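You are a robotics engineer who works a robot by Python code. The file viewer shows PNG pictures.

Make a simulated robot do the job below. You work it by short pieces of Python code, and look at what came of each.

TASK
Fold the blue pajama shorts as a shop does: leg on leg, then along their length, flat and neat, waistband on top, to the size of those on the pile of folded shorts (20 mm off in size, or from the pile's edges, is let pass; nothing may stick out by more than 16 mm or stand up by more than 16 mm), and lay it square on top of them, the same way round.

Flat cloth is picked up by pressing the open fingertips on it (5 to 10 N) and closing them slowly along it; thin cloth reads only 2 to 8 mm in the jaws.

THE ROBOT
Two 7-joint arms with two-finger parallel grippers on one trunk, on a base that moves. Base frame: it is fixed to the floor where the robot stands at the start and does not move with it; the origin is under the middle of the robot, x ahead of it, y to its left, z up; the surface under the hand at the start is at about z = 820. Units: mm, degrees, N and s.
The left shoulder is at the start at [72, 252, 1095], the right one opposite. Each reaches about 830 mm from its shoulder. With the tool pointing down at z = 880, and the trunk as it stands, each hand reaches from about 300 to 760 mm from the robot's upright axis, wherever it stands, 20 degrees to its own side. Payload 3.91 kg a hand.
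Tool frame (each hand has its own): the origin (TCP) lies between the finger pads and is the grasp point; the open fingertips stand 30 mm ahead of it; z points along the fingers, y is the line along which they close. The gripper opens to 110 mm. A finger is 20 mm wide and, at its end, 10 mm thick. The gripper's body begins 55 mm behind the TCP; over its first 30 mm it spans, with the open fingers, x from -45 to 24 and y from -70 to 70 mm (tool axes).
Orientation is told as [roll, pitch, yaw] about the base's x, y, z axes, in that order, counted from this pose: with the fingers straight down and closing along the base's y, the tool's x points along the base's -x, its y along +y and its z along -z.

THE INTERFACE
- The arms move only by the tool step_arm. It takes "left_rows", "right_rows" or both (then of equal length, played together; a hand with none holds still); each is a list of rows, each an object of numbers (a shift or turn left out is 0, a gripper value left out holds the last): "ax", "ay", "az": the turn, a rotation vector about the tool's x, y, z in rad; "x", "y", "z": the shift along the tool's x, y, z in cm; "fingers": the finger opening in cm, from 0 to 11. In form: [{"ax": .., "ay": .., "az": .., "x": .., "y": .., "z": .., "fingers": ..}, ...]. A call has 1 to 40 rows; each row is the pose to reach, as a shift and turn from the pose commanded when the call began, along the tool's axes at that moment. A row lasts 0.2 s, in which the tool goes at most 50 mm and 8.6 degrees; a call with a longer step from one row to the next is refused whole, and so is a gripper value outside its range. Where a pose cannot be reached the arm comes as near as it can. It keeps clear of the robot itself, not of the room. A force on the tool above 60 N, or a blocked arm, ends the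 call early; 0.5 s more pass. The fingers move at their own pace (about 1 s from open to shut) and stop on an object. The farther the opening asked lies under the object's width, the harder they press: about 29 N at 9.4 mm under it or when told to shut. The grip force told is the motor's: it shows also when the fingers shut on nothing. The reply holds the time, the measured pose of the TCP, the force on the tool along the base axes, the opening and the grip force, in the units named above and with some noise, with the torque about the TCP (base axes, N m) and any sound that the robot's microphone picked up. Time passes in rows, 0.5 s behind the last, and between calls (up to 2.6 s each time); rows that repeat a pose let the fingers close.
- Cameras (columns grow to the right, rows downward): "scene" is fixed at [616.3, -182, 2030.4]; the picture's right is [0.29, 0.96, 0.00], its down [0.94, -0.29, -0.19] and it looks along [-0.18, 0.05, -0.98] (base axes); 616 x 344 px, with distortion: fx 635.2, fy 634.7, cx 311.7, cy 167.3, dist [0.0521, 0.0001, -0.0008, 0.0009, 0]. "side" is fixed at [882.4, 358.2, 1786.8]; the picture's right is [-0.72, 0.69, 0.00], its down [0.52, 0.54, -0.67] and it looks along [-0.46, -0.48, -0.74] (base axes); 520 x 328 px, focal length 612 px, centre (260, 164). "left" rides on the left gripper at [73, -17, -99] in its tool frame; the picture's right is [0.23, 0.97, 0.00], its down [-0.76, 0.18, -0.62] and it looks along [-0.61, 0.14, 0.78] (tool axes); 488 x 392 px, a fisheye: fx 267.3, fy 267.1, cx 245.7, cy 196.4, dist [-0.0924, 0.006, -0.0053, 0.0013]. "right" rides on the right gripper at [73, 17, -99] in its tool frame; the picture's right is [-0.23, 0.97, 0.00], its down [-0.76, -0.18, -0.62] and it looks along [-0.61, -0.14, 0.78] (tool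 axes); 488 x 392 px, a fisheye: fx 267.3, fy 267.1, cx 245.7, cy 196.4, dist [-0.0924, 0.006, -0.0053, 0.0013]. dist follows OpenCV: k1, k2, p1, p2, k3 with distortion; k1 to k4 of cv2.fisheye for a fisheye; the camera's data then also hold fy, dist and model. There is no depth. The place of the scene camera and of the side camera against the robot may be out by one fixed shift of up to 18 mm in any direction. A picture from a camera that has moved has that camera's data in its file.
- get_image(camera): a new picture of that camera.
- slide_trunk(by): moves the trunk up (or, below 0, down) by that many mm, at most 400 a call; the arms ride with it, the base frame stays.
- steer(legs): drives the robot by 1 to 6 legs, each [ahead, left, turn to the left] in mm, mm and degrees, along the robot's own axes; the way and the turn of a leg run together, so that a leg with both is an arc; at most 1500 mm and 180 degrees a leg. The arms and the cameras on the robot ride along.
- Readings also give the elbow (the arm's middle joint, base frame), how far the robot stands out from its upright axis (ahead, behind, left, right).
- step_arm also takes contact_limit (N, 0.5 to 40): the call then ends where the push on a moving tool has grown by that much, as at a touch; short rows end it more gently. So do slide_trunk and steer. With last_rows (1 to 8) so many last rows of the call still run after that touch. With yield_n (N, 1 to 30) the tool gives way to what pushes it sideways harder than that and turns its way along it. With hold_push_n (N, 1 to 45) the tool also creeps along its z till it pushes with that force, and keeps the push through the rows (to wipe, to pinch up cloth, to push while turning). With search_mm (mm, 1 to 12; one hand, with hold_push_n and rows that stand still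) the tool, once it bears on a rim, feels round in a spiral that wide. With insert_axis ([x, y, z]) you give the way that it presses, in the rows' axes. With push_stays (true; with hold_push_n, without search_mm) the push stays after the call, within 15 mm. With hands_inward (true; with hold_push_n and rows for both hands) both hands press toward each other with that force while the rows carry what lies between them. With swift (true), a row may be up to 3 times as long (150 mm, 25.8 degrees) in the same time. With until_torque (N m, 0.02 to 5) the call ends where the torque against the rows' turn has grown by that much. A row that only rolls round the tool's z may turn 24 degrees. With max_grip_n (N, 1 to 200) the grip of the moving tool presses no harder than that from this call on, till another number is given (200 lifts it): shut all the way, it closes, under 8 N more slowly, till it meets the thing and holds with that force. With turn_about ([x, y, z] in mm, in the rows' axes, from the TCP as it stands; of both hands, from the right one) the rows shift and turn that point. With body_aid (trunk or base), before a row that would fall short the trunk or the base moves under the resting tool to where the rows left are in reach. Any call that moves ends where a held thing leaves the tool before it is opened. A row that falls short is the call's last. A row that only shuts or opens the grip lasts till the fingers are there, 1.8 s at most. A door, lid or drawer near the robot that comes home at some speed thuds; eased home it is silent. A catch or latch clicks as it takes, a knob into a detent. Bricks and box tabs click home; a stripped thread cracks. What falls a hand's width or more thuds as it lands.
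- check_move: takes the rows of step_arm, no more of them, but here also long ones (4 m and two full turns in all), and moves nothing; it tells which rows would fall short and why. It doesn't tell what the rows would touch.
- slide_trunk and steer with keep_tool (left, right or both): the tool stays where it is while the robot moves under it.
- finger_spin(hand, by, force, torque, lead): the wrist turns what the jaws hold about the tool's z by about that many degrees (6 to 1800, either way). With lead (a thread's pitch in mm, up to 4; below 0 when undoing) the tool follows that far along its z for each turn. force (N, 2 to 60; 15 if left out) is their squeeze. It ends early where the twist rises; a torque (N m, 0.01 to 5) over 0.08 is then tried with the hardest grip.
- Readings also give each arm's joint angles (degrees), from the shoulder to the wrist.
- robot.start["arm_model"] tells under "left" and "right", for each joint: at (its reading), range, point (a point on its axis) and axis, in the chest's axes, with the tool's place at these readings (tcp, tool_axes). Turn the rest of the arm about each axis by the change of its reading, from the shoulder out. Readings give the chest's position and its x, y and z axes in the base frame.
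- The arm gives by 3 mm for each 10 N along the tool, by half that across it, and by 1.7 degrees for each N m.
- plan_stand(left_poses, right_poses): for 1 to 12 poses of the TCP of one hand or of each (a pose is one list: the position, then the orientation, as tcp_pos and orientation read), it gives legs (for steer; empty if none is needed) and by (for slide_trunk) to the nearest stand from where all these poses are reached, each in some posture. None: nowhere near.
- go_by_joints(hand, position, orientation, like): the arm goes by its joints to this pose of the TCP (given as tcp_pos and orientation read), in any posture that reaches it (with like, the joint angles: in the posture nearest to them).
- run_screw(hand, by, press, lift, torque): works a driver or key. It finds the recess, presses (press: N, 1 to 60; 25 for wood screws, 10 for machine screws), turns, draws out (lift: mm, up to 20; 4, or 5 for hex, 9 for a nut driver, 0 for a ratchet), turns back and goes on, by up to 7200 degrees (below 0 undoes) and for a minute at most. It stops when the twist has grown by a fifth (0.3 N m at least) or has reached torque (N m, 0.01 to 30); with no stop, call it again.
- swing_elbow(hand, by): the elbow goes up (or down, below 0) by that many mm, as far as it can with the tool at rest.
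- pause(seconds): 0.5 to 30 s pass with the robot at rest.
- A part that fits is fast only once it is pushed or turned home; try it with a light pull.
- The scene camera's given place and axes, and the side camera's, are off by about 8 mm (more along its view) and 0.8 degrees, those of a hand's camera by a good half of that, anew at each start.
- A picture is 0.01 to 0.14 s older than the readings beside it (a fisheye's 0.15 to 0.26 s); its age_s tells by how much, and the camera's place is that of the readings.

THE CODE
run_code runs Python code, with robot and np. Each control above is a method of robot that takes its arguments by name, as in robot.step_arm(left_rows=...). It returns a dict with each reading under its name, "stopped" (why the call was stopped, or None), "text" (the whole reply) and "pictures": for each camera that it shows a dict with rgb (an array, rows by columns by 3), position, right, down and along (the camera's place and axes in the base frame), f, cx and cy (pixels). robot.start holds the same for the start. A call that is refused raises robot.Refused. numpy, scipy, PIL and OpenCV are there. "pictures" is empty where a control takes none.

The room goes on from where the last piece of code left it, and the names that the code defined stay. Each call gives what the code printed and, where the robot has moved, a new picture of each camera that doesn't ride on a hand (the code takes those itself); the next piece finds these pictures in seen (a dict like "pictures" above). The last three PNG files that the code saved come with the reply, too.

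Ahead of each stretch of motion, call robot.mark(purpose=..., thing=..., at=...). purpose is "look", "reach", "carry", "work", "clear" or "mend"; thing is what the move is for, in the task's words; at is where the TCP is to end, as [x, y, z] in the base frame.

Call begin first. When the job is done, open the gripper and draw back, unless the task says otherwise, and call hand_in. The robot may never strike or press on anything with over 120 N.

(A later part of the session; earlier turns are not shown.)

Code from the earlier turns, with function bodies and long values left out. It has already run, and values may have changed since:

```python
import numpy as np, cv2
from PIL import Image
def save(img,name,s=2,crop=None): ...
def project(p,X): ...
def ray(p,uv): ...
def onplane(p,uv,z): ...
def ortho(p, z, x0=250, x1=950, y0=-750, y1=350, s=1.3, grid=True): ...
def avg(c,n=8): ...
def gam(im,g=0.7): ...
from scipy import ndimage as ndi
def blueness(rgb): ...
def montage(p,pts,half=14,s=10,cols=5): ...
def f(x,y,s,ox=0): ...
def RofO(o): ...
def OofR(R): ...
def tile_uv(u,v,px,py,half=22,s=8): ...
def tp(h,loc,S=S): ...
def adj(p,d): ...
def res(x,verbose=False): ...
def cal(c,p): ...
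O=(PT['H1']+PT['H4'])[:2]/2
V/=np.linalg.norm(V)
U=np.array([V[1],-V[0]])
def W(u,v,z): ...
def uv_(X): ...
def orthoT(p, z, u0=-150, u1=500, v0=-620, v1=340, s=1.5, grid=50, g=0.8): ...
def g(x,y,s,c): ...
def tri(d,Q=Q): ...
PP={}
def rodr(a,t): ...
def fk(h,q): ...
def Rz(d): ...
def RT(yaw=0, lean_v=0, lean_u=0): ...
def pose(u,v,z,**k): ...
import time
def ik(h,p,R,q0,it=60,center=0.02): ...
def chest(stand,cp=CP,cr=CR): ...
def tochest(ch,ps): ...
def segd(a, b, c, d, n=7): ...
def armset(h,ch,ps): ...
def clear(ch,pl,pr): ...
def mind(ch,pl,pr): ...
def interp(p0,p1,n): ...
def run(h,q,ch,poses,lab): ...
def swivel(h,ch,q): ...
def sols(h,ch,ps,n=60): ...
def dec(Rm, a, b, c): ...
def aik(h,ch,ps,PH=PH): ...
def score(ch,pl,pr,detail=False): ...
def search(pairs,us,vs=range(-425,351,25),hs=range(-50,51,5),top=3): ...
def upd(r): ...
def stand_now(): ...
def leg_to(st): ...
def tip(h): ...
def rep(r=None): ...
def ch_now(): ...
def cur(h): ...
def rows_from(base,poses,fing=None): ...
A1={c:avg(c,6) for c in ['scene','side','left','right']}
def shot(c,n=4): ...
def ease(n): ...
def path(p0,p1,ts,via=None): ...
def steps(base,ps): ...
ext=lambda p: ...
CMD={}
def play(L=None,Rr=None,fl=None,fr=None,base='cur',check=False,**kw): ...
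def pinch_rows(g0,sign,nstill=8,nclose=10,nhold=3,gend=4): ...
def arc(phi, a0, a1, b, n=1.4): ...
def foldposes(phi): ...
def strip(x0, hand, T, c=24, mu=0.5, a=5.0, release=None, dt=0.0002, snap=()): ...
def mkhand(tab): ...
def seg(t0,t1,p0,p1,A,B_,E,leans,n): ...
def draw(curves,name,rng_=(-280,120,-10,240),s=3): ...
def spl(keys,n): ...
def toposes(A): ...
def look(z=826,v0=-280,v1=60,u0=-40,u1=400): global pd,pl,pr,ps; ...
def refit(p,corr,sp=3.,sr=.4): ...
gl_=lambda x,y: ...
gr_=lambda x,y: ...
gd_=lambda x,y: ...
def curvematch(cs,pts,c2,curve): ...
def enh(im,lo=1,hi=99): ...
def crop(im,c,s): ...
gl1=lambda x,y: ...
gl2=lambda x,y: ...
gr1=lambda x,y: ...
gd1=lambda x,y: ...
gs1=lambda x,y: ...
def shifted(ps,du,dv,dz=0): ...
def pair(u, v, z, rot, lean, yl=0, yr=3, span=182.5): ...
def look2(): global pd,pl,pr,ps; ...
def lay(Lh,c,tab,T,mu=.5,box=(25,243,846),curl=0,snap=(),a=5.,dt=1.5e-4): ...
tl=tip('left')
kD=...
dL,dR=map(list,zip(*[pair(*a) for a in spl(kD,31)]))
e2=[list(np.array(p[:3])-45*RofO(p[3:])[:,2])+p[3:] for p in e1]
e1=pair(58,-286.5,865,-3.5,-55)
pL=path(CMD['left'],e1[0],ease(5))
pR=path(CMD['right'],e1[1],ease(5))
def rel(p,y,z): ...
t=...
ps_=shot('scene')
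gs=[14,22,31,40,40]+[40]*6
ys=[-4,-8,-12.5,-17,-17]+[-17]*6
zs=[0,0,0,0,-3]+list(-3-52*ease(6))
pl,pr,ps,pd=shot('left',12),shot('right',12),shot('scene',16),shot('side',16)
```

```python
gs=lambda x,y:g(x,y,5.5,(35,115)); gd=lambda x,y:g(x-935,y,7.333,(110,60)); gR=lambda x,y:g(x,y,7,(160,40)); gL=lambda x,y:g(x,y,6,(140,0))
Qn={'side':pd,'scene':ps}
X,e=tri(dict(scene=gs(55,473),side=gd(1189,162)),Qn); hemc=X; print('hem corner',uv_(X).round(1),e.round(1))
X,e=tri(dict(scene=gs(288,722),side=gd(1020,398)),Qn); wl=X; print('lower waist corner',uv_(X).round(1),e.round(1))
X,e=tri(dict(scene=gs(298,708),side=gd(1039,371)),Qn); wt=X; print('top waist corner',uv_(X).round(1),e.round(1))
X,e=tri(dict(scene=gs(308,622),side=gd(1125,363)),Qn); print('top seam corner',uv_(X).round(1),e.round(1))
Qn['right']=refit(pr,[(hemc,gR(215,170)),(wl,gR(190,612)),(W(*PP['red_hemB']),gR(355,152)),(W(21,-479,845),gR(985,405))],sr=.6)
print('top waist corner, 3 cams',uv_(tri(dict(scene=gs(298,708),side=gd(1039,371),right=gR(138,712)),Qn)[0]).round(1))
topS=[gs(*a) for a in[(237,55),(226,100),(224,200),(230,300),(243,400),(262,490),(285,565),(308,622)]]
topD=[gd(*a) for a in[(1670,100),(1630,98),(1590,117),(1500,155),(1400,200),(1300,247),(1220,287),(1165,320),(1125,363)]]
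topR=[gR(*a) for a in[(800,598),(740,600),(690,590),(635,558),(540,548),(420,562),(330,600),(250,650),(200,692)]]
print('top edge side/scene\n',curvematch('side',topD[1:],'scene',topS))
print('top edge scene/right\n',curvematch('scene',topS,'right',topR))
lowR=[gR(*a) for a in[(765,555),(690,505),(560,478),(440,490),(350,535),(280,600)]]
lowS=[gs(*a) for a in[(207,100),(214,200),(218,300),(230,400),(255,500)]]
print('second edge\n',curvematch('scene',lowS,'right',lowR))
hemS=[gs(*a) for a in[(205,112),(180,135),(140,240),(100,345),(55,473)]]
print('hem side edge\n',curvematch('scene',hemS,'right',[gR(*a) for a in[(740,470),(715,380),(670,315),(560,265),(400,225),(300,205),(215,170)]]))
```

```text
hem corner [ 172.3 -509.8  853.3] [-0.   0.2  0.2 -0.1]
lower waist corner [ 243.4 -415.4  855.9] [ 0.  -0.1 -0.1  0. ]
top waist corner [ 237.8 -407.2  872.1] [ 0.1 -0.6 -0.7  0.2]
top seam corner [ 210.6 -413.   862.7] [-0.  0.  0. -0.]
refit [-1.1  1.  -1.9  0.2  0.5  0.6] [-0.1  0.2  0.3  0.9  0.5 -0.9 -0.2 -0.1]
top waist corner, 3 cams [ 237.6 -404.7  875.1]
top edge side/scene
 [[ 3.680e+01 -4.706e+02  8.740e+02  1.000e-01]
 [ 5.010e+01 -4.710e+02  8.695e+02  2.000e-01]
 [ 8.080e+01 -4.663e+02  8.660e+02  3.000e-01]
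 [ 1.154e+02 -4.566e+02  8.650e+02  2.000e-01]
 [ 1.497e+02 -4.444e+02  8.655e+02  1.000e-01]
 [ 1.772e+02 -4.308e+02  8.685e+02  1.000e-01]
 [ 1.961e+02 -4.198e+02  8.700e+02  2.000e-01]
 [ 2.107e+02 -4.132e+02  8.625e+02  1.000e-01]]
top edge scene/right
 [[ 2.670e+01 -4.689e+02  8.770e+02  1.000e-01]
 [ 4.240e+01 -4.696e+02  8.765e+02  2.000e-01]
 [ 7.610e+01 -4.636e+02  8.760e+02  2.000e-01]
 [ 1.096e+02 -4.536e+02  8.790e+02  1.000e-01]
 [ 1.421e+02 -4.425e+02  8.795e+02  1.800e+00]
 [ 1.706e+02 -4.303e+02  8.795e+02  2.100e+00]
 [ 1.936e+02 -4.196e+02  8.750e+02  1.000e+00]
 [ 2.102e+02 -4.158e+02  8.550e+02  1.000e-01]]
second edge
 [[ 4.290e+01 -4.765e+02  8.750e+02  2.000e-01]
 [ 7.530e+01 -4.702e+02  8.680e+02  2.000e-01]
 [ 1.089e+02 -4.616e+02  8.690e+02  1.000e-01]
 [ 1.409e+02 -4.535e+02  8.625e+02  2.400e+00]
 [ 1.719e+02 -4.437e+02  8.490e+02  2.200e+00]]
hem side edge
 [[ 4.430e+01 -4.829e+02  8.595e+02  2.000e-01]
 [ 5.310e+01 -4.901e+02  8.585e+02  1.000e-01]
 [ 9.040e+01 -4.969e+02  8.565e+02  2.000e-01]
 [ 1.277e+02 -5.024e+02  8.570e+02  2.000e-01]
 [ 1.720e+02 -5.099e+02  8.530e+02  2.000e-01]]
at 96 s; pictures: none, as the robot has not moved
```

```python
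def atv(p,pix,v):
    d=ray(p,[pix])[0]; o=p['position']; s=(v-(o[:2]-O)@V)/(d[:2]@V); return uv_(o+s*d)
def atu(p,pix,u):
    d=ray(p,[pix])[0]; o=p['position']; s=(u-(o[:2]-O)@U)/(d[:2]@U); return uv_(o+s*d)
for a in[(305,1100),(315,1165),(400,1245),(500,1355),(610,1470)]:
    print(a,[atv(Qn['right'],gR(*a),v).round(0) for v in(-280,-290,-300)])
Qn['left']=refit(pl,[(W(29.8,-272.8,845),gL(985,992))],sp=2.5,sr=.3)
print('far silhouette (waist edge)')
for a in[(250,0),(268,130),(240,300),(190,400),(160,490),(175,540)]: print(a,atu(Qn['left'],gL(*a),241).round(0))
# cross-sections of the left edge: tangent rays of three cameras
m={c:ndi.gaussian_filter(blueness(Qn[c]['rgb']),.6)>0.08 for c in('scene','side','left')}
m['right']=(ndi.gaussian_filter(blueness(pr['rgb']),.6)>0.08)|(pr['rgb'].astype(int).sum(2)<260)
m['left']|=(pl['rgb'].astype(int).sum(2)<200)&(pl['rgb'][...,1]>=pl['rgb'][...,0])
tiles=[]
for u in(35,45,55,70,90,120,150,180,210,236):
    vs=np.arange(-330,-255,.25); zs=np.arange(905,840,-.25); Vv,Zz=np.meshgrid(vs,zs)
    X=np.stack([O[0]+u*U[0]+Vv*V[0],O[1]+u*U[1]+Vv*V[1],Zz],-1); ok=np.ones(Vv.shape,bool); im=np.zeros(Vv.shape+(3,),np.uint8)
    for c in m:
        q=project(Qn[c],X).astype(np.float32); a=cv2.remap(m[c].astype(np.float32),q[...,0],q[...,1],cv2.INTER_LINEAR,borderValue=1)>.5; ok&=a; im+=(a*30).astype(np.uint8)[...,None]
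    im[ok]=(90,150,255)
    for z in range(850,905,10): cv2.line(im,(0,int((905-z)*4)),(300,int((905-z)*4)),(255,255,255)); cv2.putText(im,str(z),(0,int((905-z)*4)),0,.4,(255,255,0))
    for v in range(-320,-255,10): cv2.line(im,(int((v+330)*4),0),(int((v+330)*4),260),(255,255,255))
    cv2.putText(im,'u=%d (v -330..-255)'%u,(40,14),0,.5,(255,255,0)); tiles.append(np.pad(im,((4,4),(4,4),(0,0))))
Image.fromarray(np.vstack([np.hstack(tiles[:5]),np.hstack(tiles[5:])])).save('a.png')
```

```text
(305, 1100) [array([ 270., -280.,  860.]), array([ 255., -290.,  864.]), array([ 240., -300.,  869.])]
(315, 1165) [array([ 244., -280.,  871.]), array([ 230., -290.,  875.]), array([ 216., -300.,  879.])]
(400, 1245) [array([ 202., -280.,  871.]), array([ 190., -290.,  875.]), array([ 178., -300.,  879.])]
(500, 1355) [array([ 156., -280.,  874.]), array([ 145., -290.,  878.]), array([ 135., -300.,  881.])]
(610, 1470) [array([ 114., -280.,  876.]), array([ 105., -290.,  880.]), array([  96., -300.,  883.])]
refit [ 0.1 -3.7 -0.7 -0.1  0.  -0.1] [ 0.  -0.5]
far silhouette (waist edge)
(250, 0) [ 241. -403.  877.]
(268, 130) [ 241. -371.  867.]
(240, 300) [ 241. -331.  866.]
(190, 400) [ 241. -307.  874.]
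(160, 490) [ 241. -287.  878.]
(175, 540) [ 241. -275.  873.]
at 96 s; pictures: a.png
```

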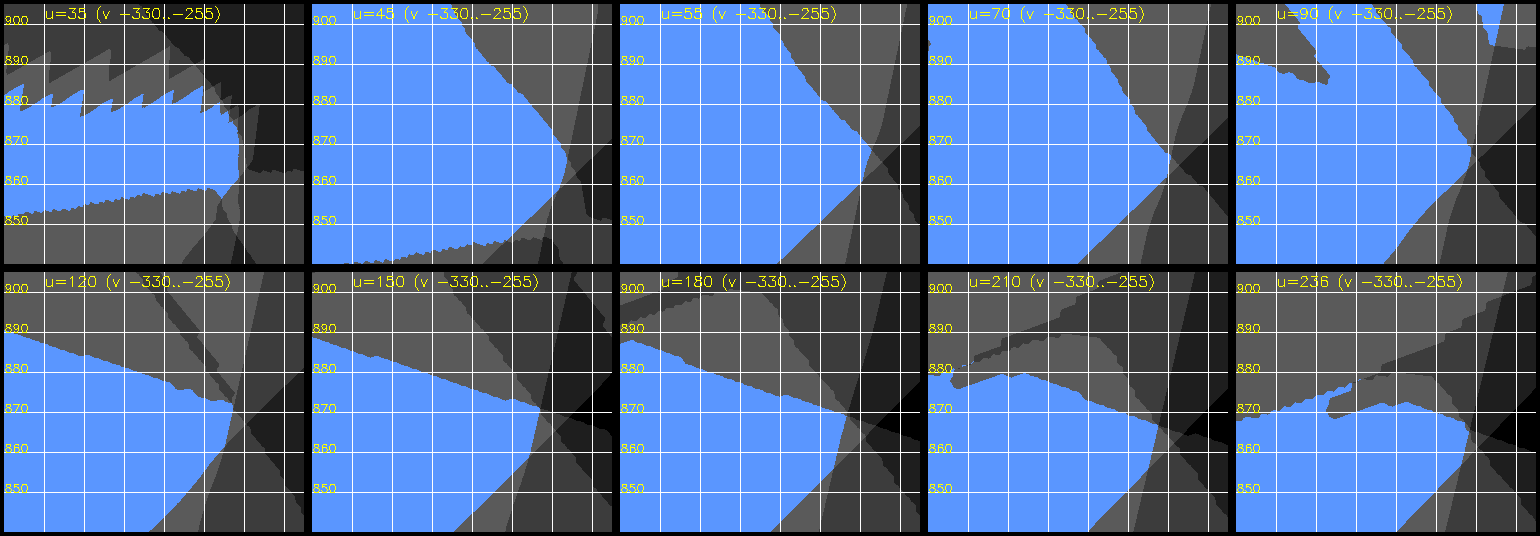

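```python
def avgf(c,n):
    s=0
    for i in range(n): s=s+robot.get_image(camera=c)['pictures'][c]['rgb'].astype(np.float32)
    return s/n
t0=time.time(); Fi={c:avgf(c,40) for c in('left','right','scene','side')}; print(time.time()-t0)
def hp(a,s=2.5):
    l=np.log(a.sum(2)+5); return (l-cv2.GaussianBlur(l,(0,0),s)).astype(np.float32)
HP={c:hp(Fi[c]) for c in Fi}
v8=lambda a:np.clip(128+a*6000,0,255).astype(np.uint8)
Image.fromarray(np.hstack([crop(v8(HP['left']),(140,0,390,220),3.6),crop(v8(HP['right']),(160,50,350,270),3.6)])).save('a.png')
Image.fromarray(np.hstack([crop(v8(HP['scene']),(35,115,205,275),5),crop(v8(HP['side']),(100,40,260,200),5)])).save('b.png')
```

```text
36.40424060821533
at 96 s; pictures: a.png, b.png
```

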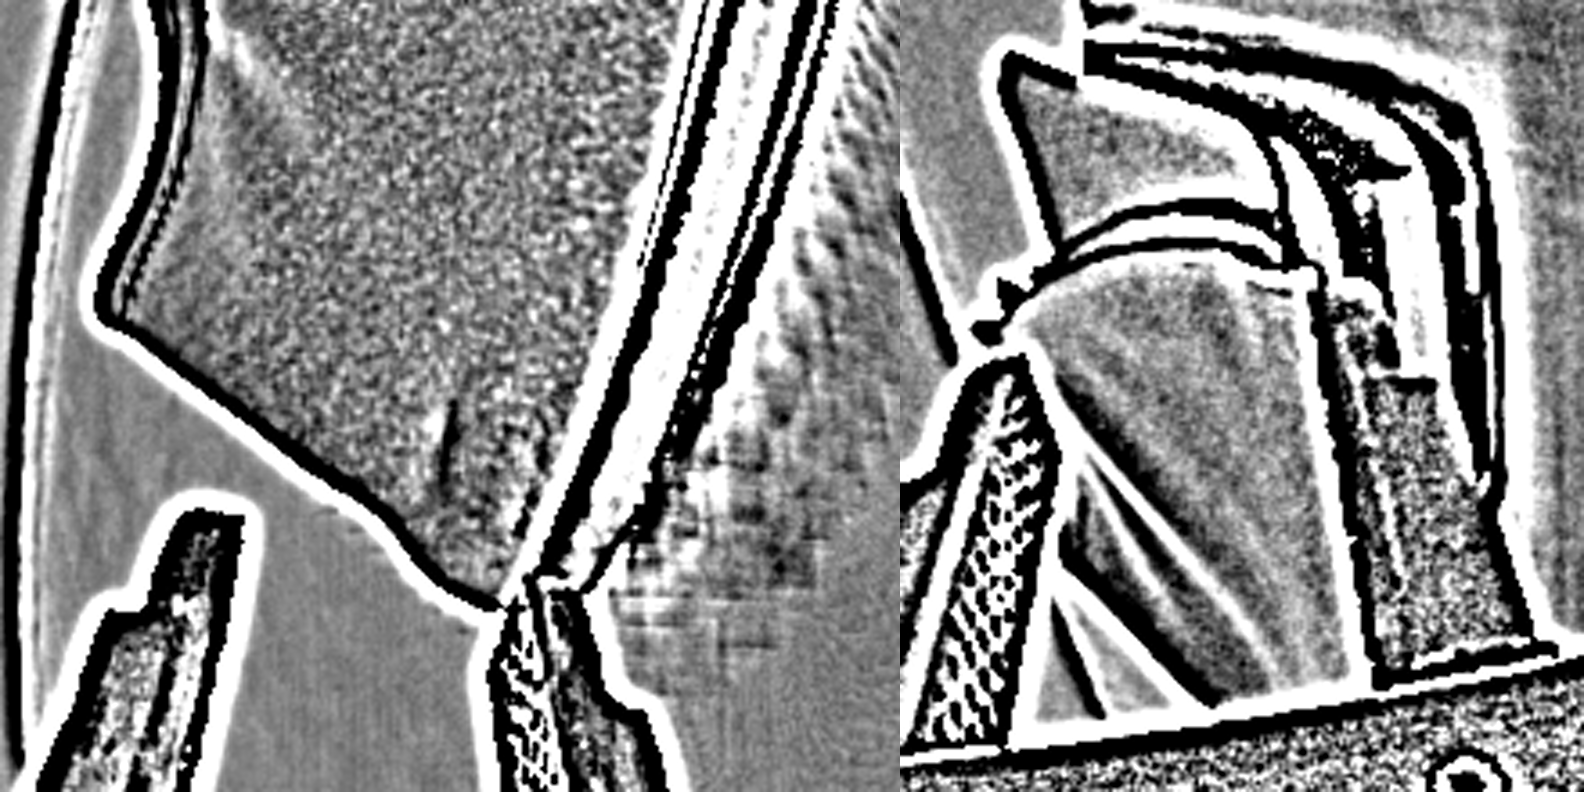

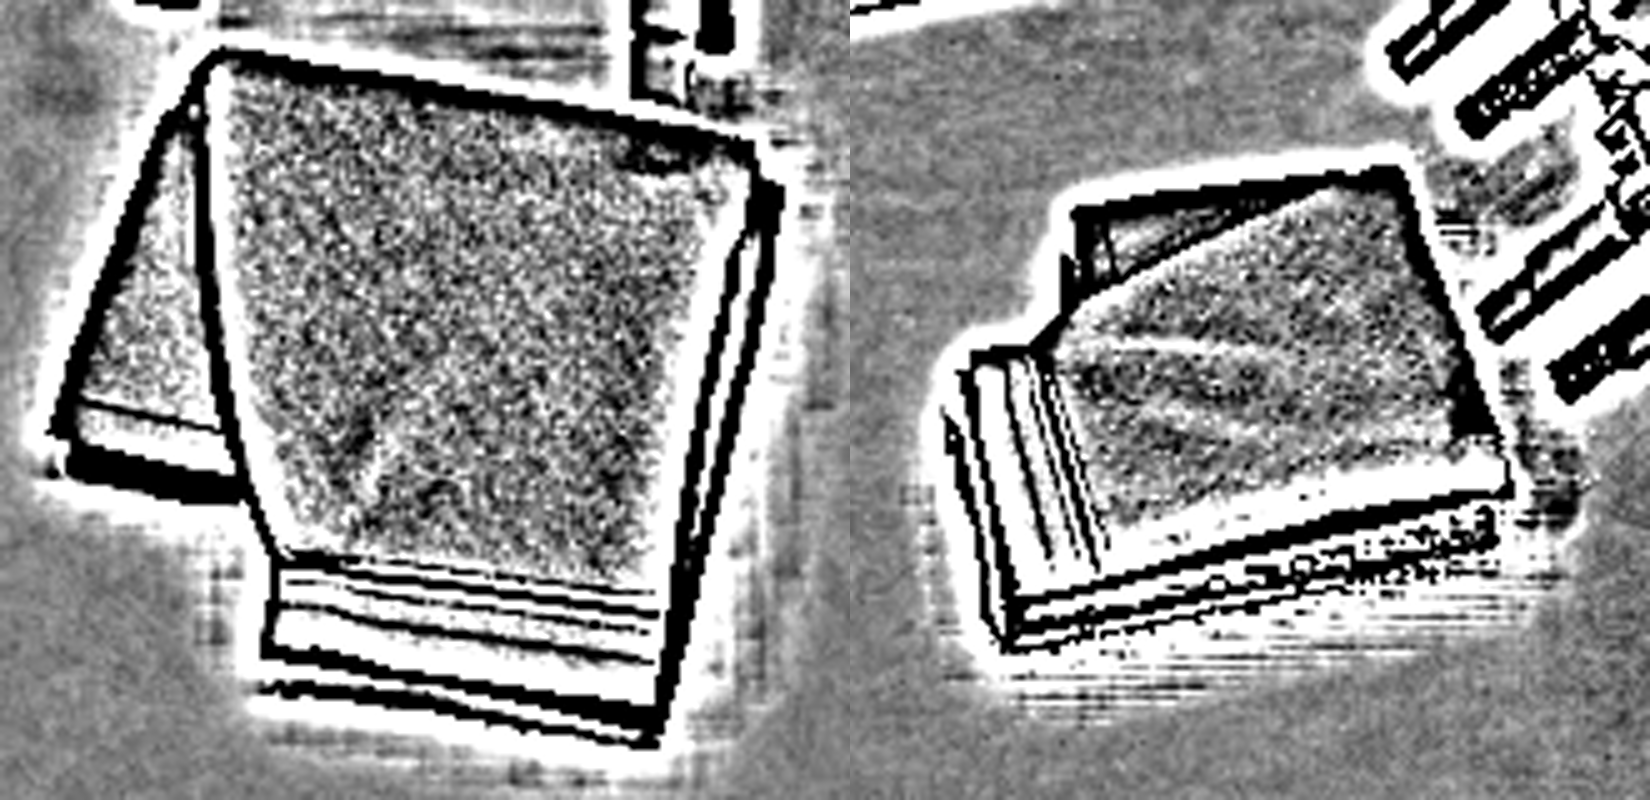

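```python
def hpm(c,s,er):
    a=Fi[c]; l=np.log(a.sum(2)+5).astype(np.float32); mk=ndi.binary_erosion(blueness(a)>0.14,iterations=er).astype(np.float32)
    h=l-cv2.GaussianBlur(l*mk,(0,0),s)/(cv2.GaussianBlur(mk,(0,0),s)+1e-4)
    h=h-cv2.GaussianBlur(h*mk,(0,0),s)/(cv2.GaussianBlur(mk,(0,0),s)+1e-4)
    sd=np.median(abs(h[mk>0]))*1.5; return np.clip(h/sd,-2,2)*mk,mk
HM={'scene':hpm('scene',1.5,1),'side':hpm('side',1.5,1),'left':hpm('left',3,2),'right':hpm('right',3,2)}
us=np.arange(15,250,1.); vs=np.arange(-515,-260,1.); Vv,Uu=np.meshgrid(vs,us); zs=np.arange(848,896,.75)
def warp(c,z,du=0,dv=0):
    X=np.stack([O[0]+(Uu+du)*U[0]+(Vv+dv)*V[0],O[1]+(Uu+du)*U[1]+(Vv+dv)*V[1],np.full_like(Uu,z)],-1); q=project(Qn[c],X).astype(np.float32)
    a=cv2.remap(HM[c][0].astype(np.float32),q[...,0],q[...,1],cv2.INTER_CUBIC)
    return cv2.GaussianBlur(a,(0,0),.8) if c in('left','right') else a
def sweep(c1,c2,du=0,dv=0,w=7):
    G=lambda a:cv2.GaussianBlur(a,(0,0),w); out=[]
    for z in zs:
        a,b=warp(c1,z),warp(c2,z,du,dv); out.append(G(a*b)/np.sqrt((G(a*a)+.03)*(G(b*b)+.03)))
    return np.array(out)
best={}
for c2,cands in(('side',[(d,0) for d in np.arange(-1.5,1.6,.75)]),('left',[(0,d) for d in np.arange(-5,5.1,1.25)])):
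    sc=[]
    for du,dv in cands:
        Sx=sweep('scene',c2,du,dv); sc.append((Sx.max(0)[30:170,100:225].mean(),du,dv,Sx))
    print(c2,[(round(float(s[0]),2),s[1],s[2]) for s in sc]); best[c2]=max(sc,key=lambda s:s[0])[3]
def showh(Sx,th=.4):
    Hh=zs[Sx.argmax(0)]; cf=Sx.max(0); im=cv2.applyColorMap(np.clip((Hh-850)/40*255,0,255).astype(np.uint8),cv2.COLORMAP_JET)[...,::-1].copy(); im[cf<th]=60
    im=cv2.resize(im,None,fx=3.4,fy=3.4,interpolation=cv2.INTER_NEAREST)
    for i in range(17,len(us),14):
        for j in range(5,len(vs),14):
            if cf[i,j]>=th: cv2.putText(im,'%.0f'%Hh[i,j],(int(j*3.4)-14,int(i*3.4)+4),0,.42,(0,0,0),1)
    return im
Image.fromarray(np.hstack([showh(best['side']),showh(best['left'])])).save('a.png')
```

```text
side [(0.24, np.float64(-1.5), 0), (0.3, np.float64(-0.75), 0), (0.33, np.float64(0.0), 0), (0.3, np.float64(0.75), 0), (0.23, np.float64(1.5), 0)]
left [(0.16, 0, np.float64(-5.0)), (0.16, 0, np.float64(-3.75)), (0.22, 0, np.float64(-2.5)), (0.27, 0, np.float64(-1.25)), (0.21, 0, np.float64(0.0)), (0.17, 0, np.float64(1.25)), (0.17, 0, np.float64(2.5)), (0.18, 0, np.float64(3.75)), (0.18, 0, np.float64(5.0))]
at 96 s; pictures: a.png
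```

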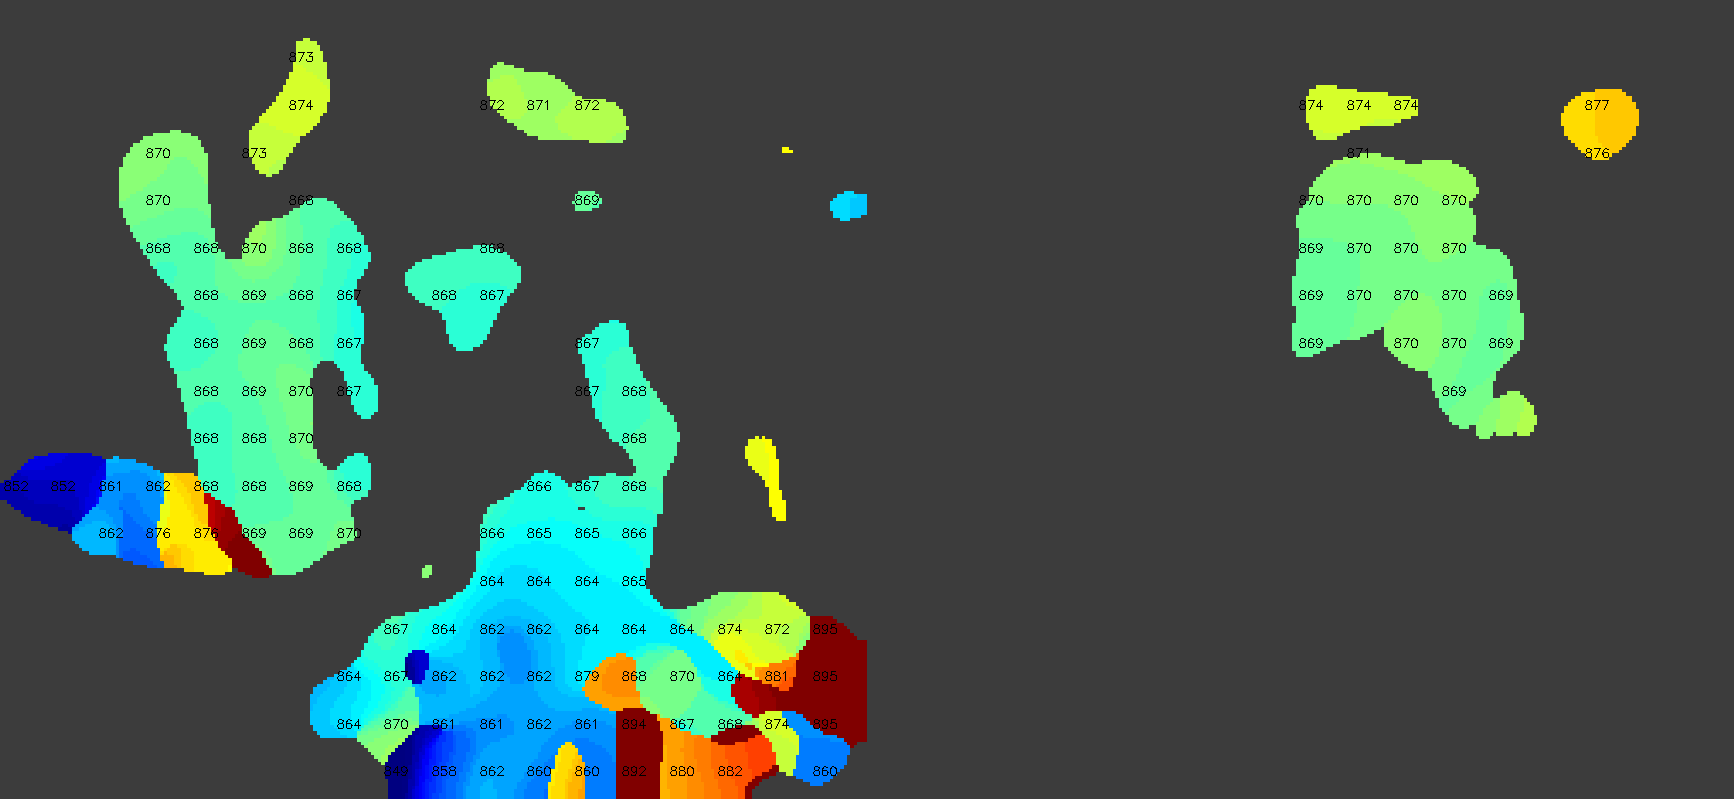

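```python
fl=pose(0,-265,1010,yaw=88,lean_u=-30); fr=pose(-5,-495,1010,yaw=90,lean_u=-30)
pL=path(CMD['left'],fl,ease(9)); pR=path(CMD['right'],fr,ease(9)); fg=list(np.linspace(40,110,10)[1:])
t=robot.check_move(left_rows=rows_from(CMD['left'],pL,fg),right_rows=rows_from(CMD['right'],pR,fg))['text']; print(t,steps(cur('left'),pL))
if 'every row' in t:
    robot.mark(purpose='clear',thing='blue pajama shorts (hands away from the pile)',at=[float(x) for x in fl[:3]])
    r=play(pL,pR,fg,fg,base='cmd')
    pl,pr,ps,pd=shot('left'),shot('right'),shot('scene',8),shot('side',8)
    save(np.hstack([gam(pl['rgb']),gam(pr['rgb'])]),'a.png',1.8)
    k=dict(u0=-10,u1=290,v0=-540,v1=-240,s=3,grid=20,g=.65)
    a=orthoT(ps,862,**k); b=orthoT(cal('scene',A1['scene']),843,**k)
    rm=((b[...,0].astype(int)-b[...,1])>35).astype(np.uint8); rm[:30]=0; rm[:,:35]=0
    cs_,_=cv2.findContours(cv2.morphologyEx(rm,cv2.MORPH_CLOSE,np.ones((7,7))),cv2.RETR_EXTERNAL,cv2.CHAIN_APPROX_NONE)
    cv2.drawContours(a,[max(cs_,key=cv2.contourArea)],-1,(255,0,0),1)
    Image.fromarray(np.hstack([a,b])).save('b.png')
```

```text
every row is in reach (np.float64(15.9), np.float64(3.6))
stopped: None t 98.6
stand [-473.2 -221.2  -14.7] chest [-86.3, -125.4, 1106.5]
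left tip [-3.0000e-01 -2.6470e+02  1.0101e+03] ori [-30.1, -0.8, 63.5] F(uvz) [-0.  -0.1  0.2] gap 109.9 grip 0.0 q [149.6, 23.6, -99.8, 121.7, -93.9, 88.8, 19.2]
right tip [  -5.4 -495.6 1010.2] ori [-30.0, -0.1, 65.3] F(uvz) [0.3 0.3 0.1] gap 110.0 grip 0.0 q [127.3, 43.9, -78.8, 121.2, 76.3, -87.2, -27.6]
["left joints allow a turn about the tool's z of: [190.0, -150.0]", "right joints allow a turn about the tool's z of: [210.0, -140.0]", 'stops so far: 1']
at 99 s; pictures: scene, side, a.png, b.png
```

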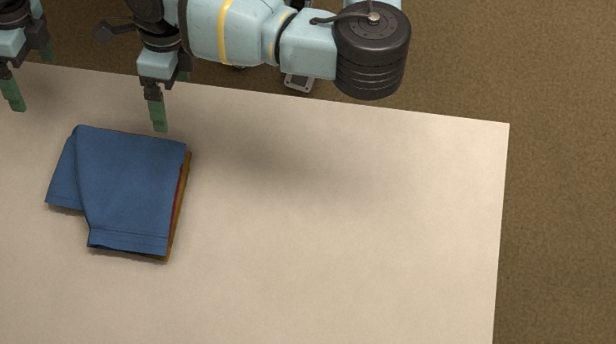

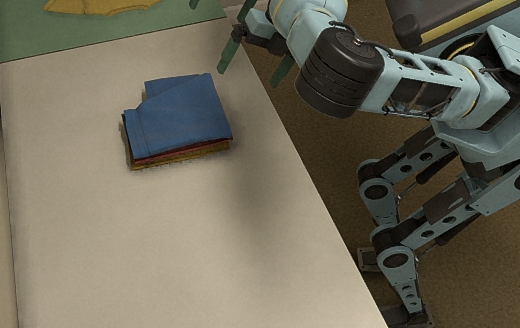

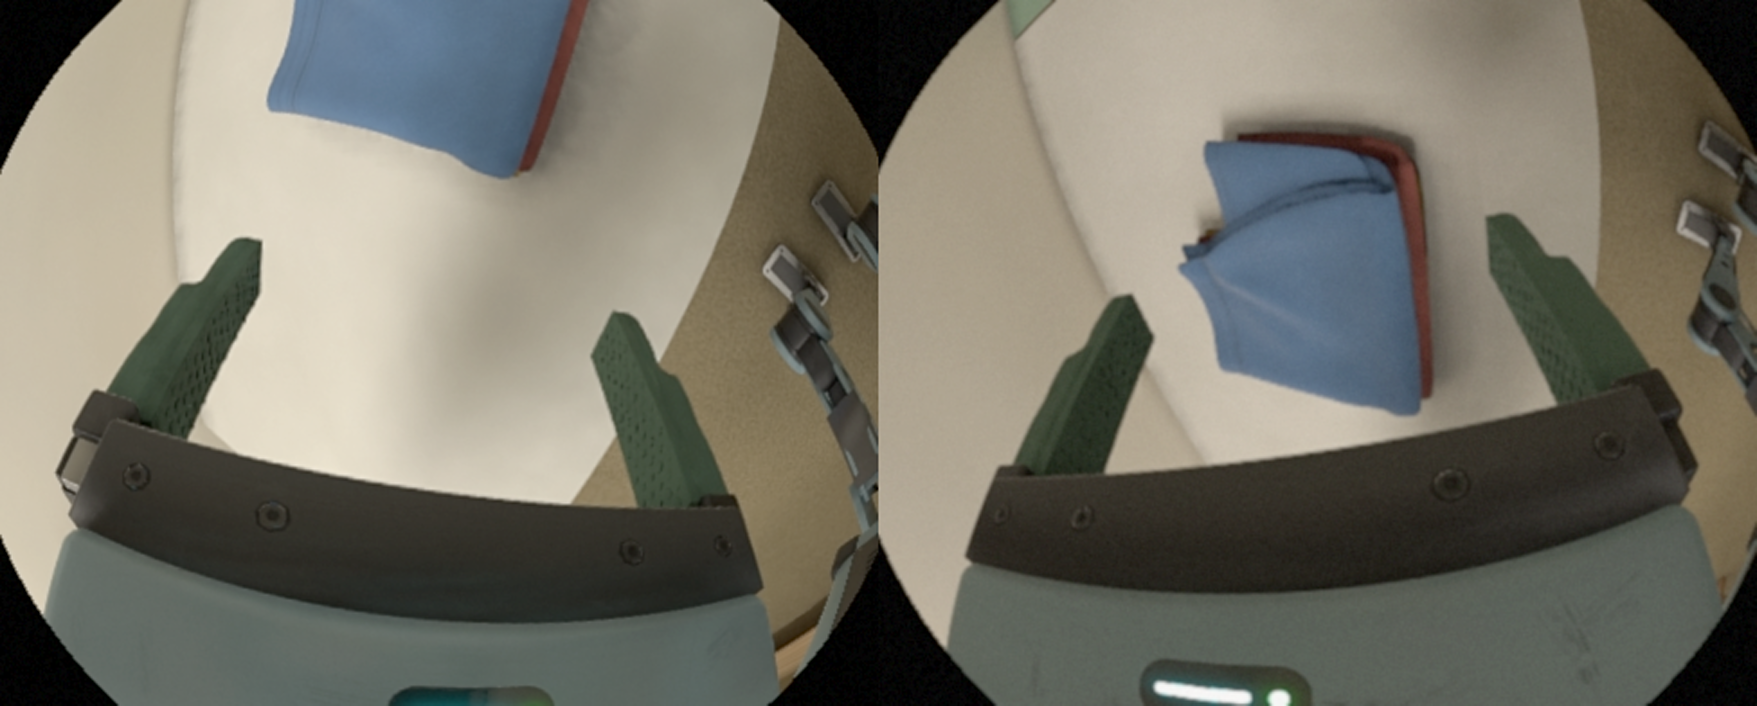

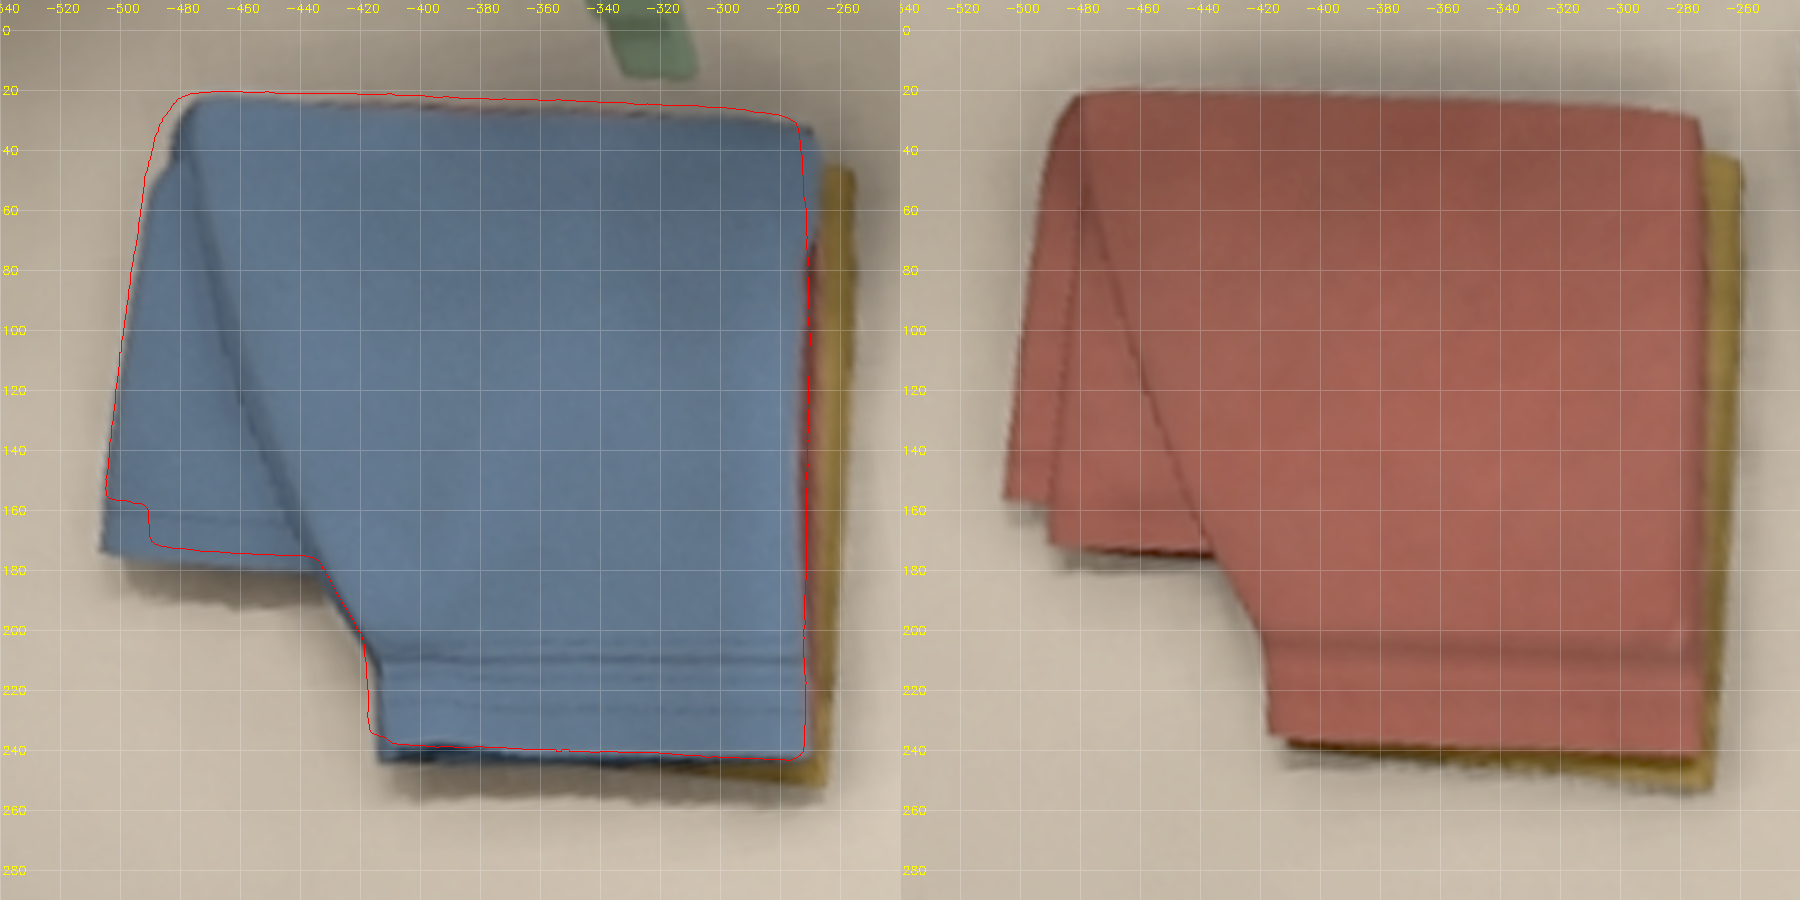

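Request:
hand_in()

```text
Handed in.
```

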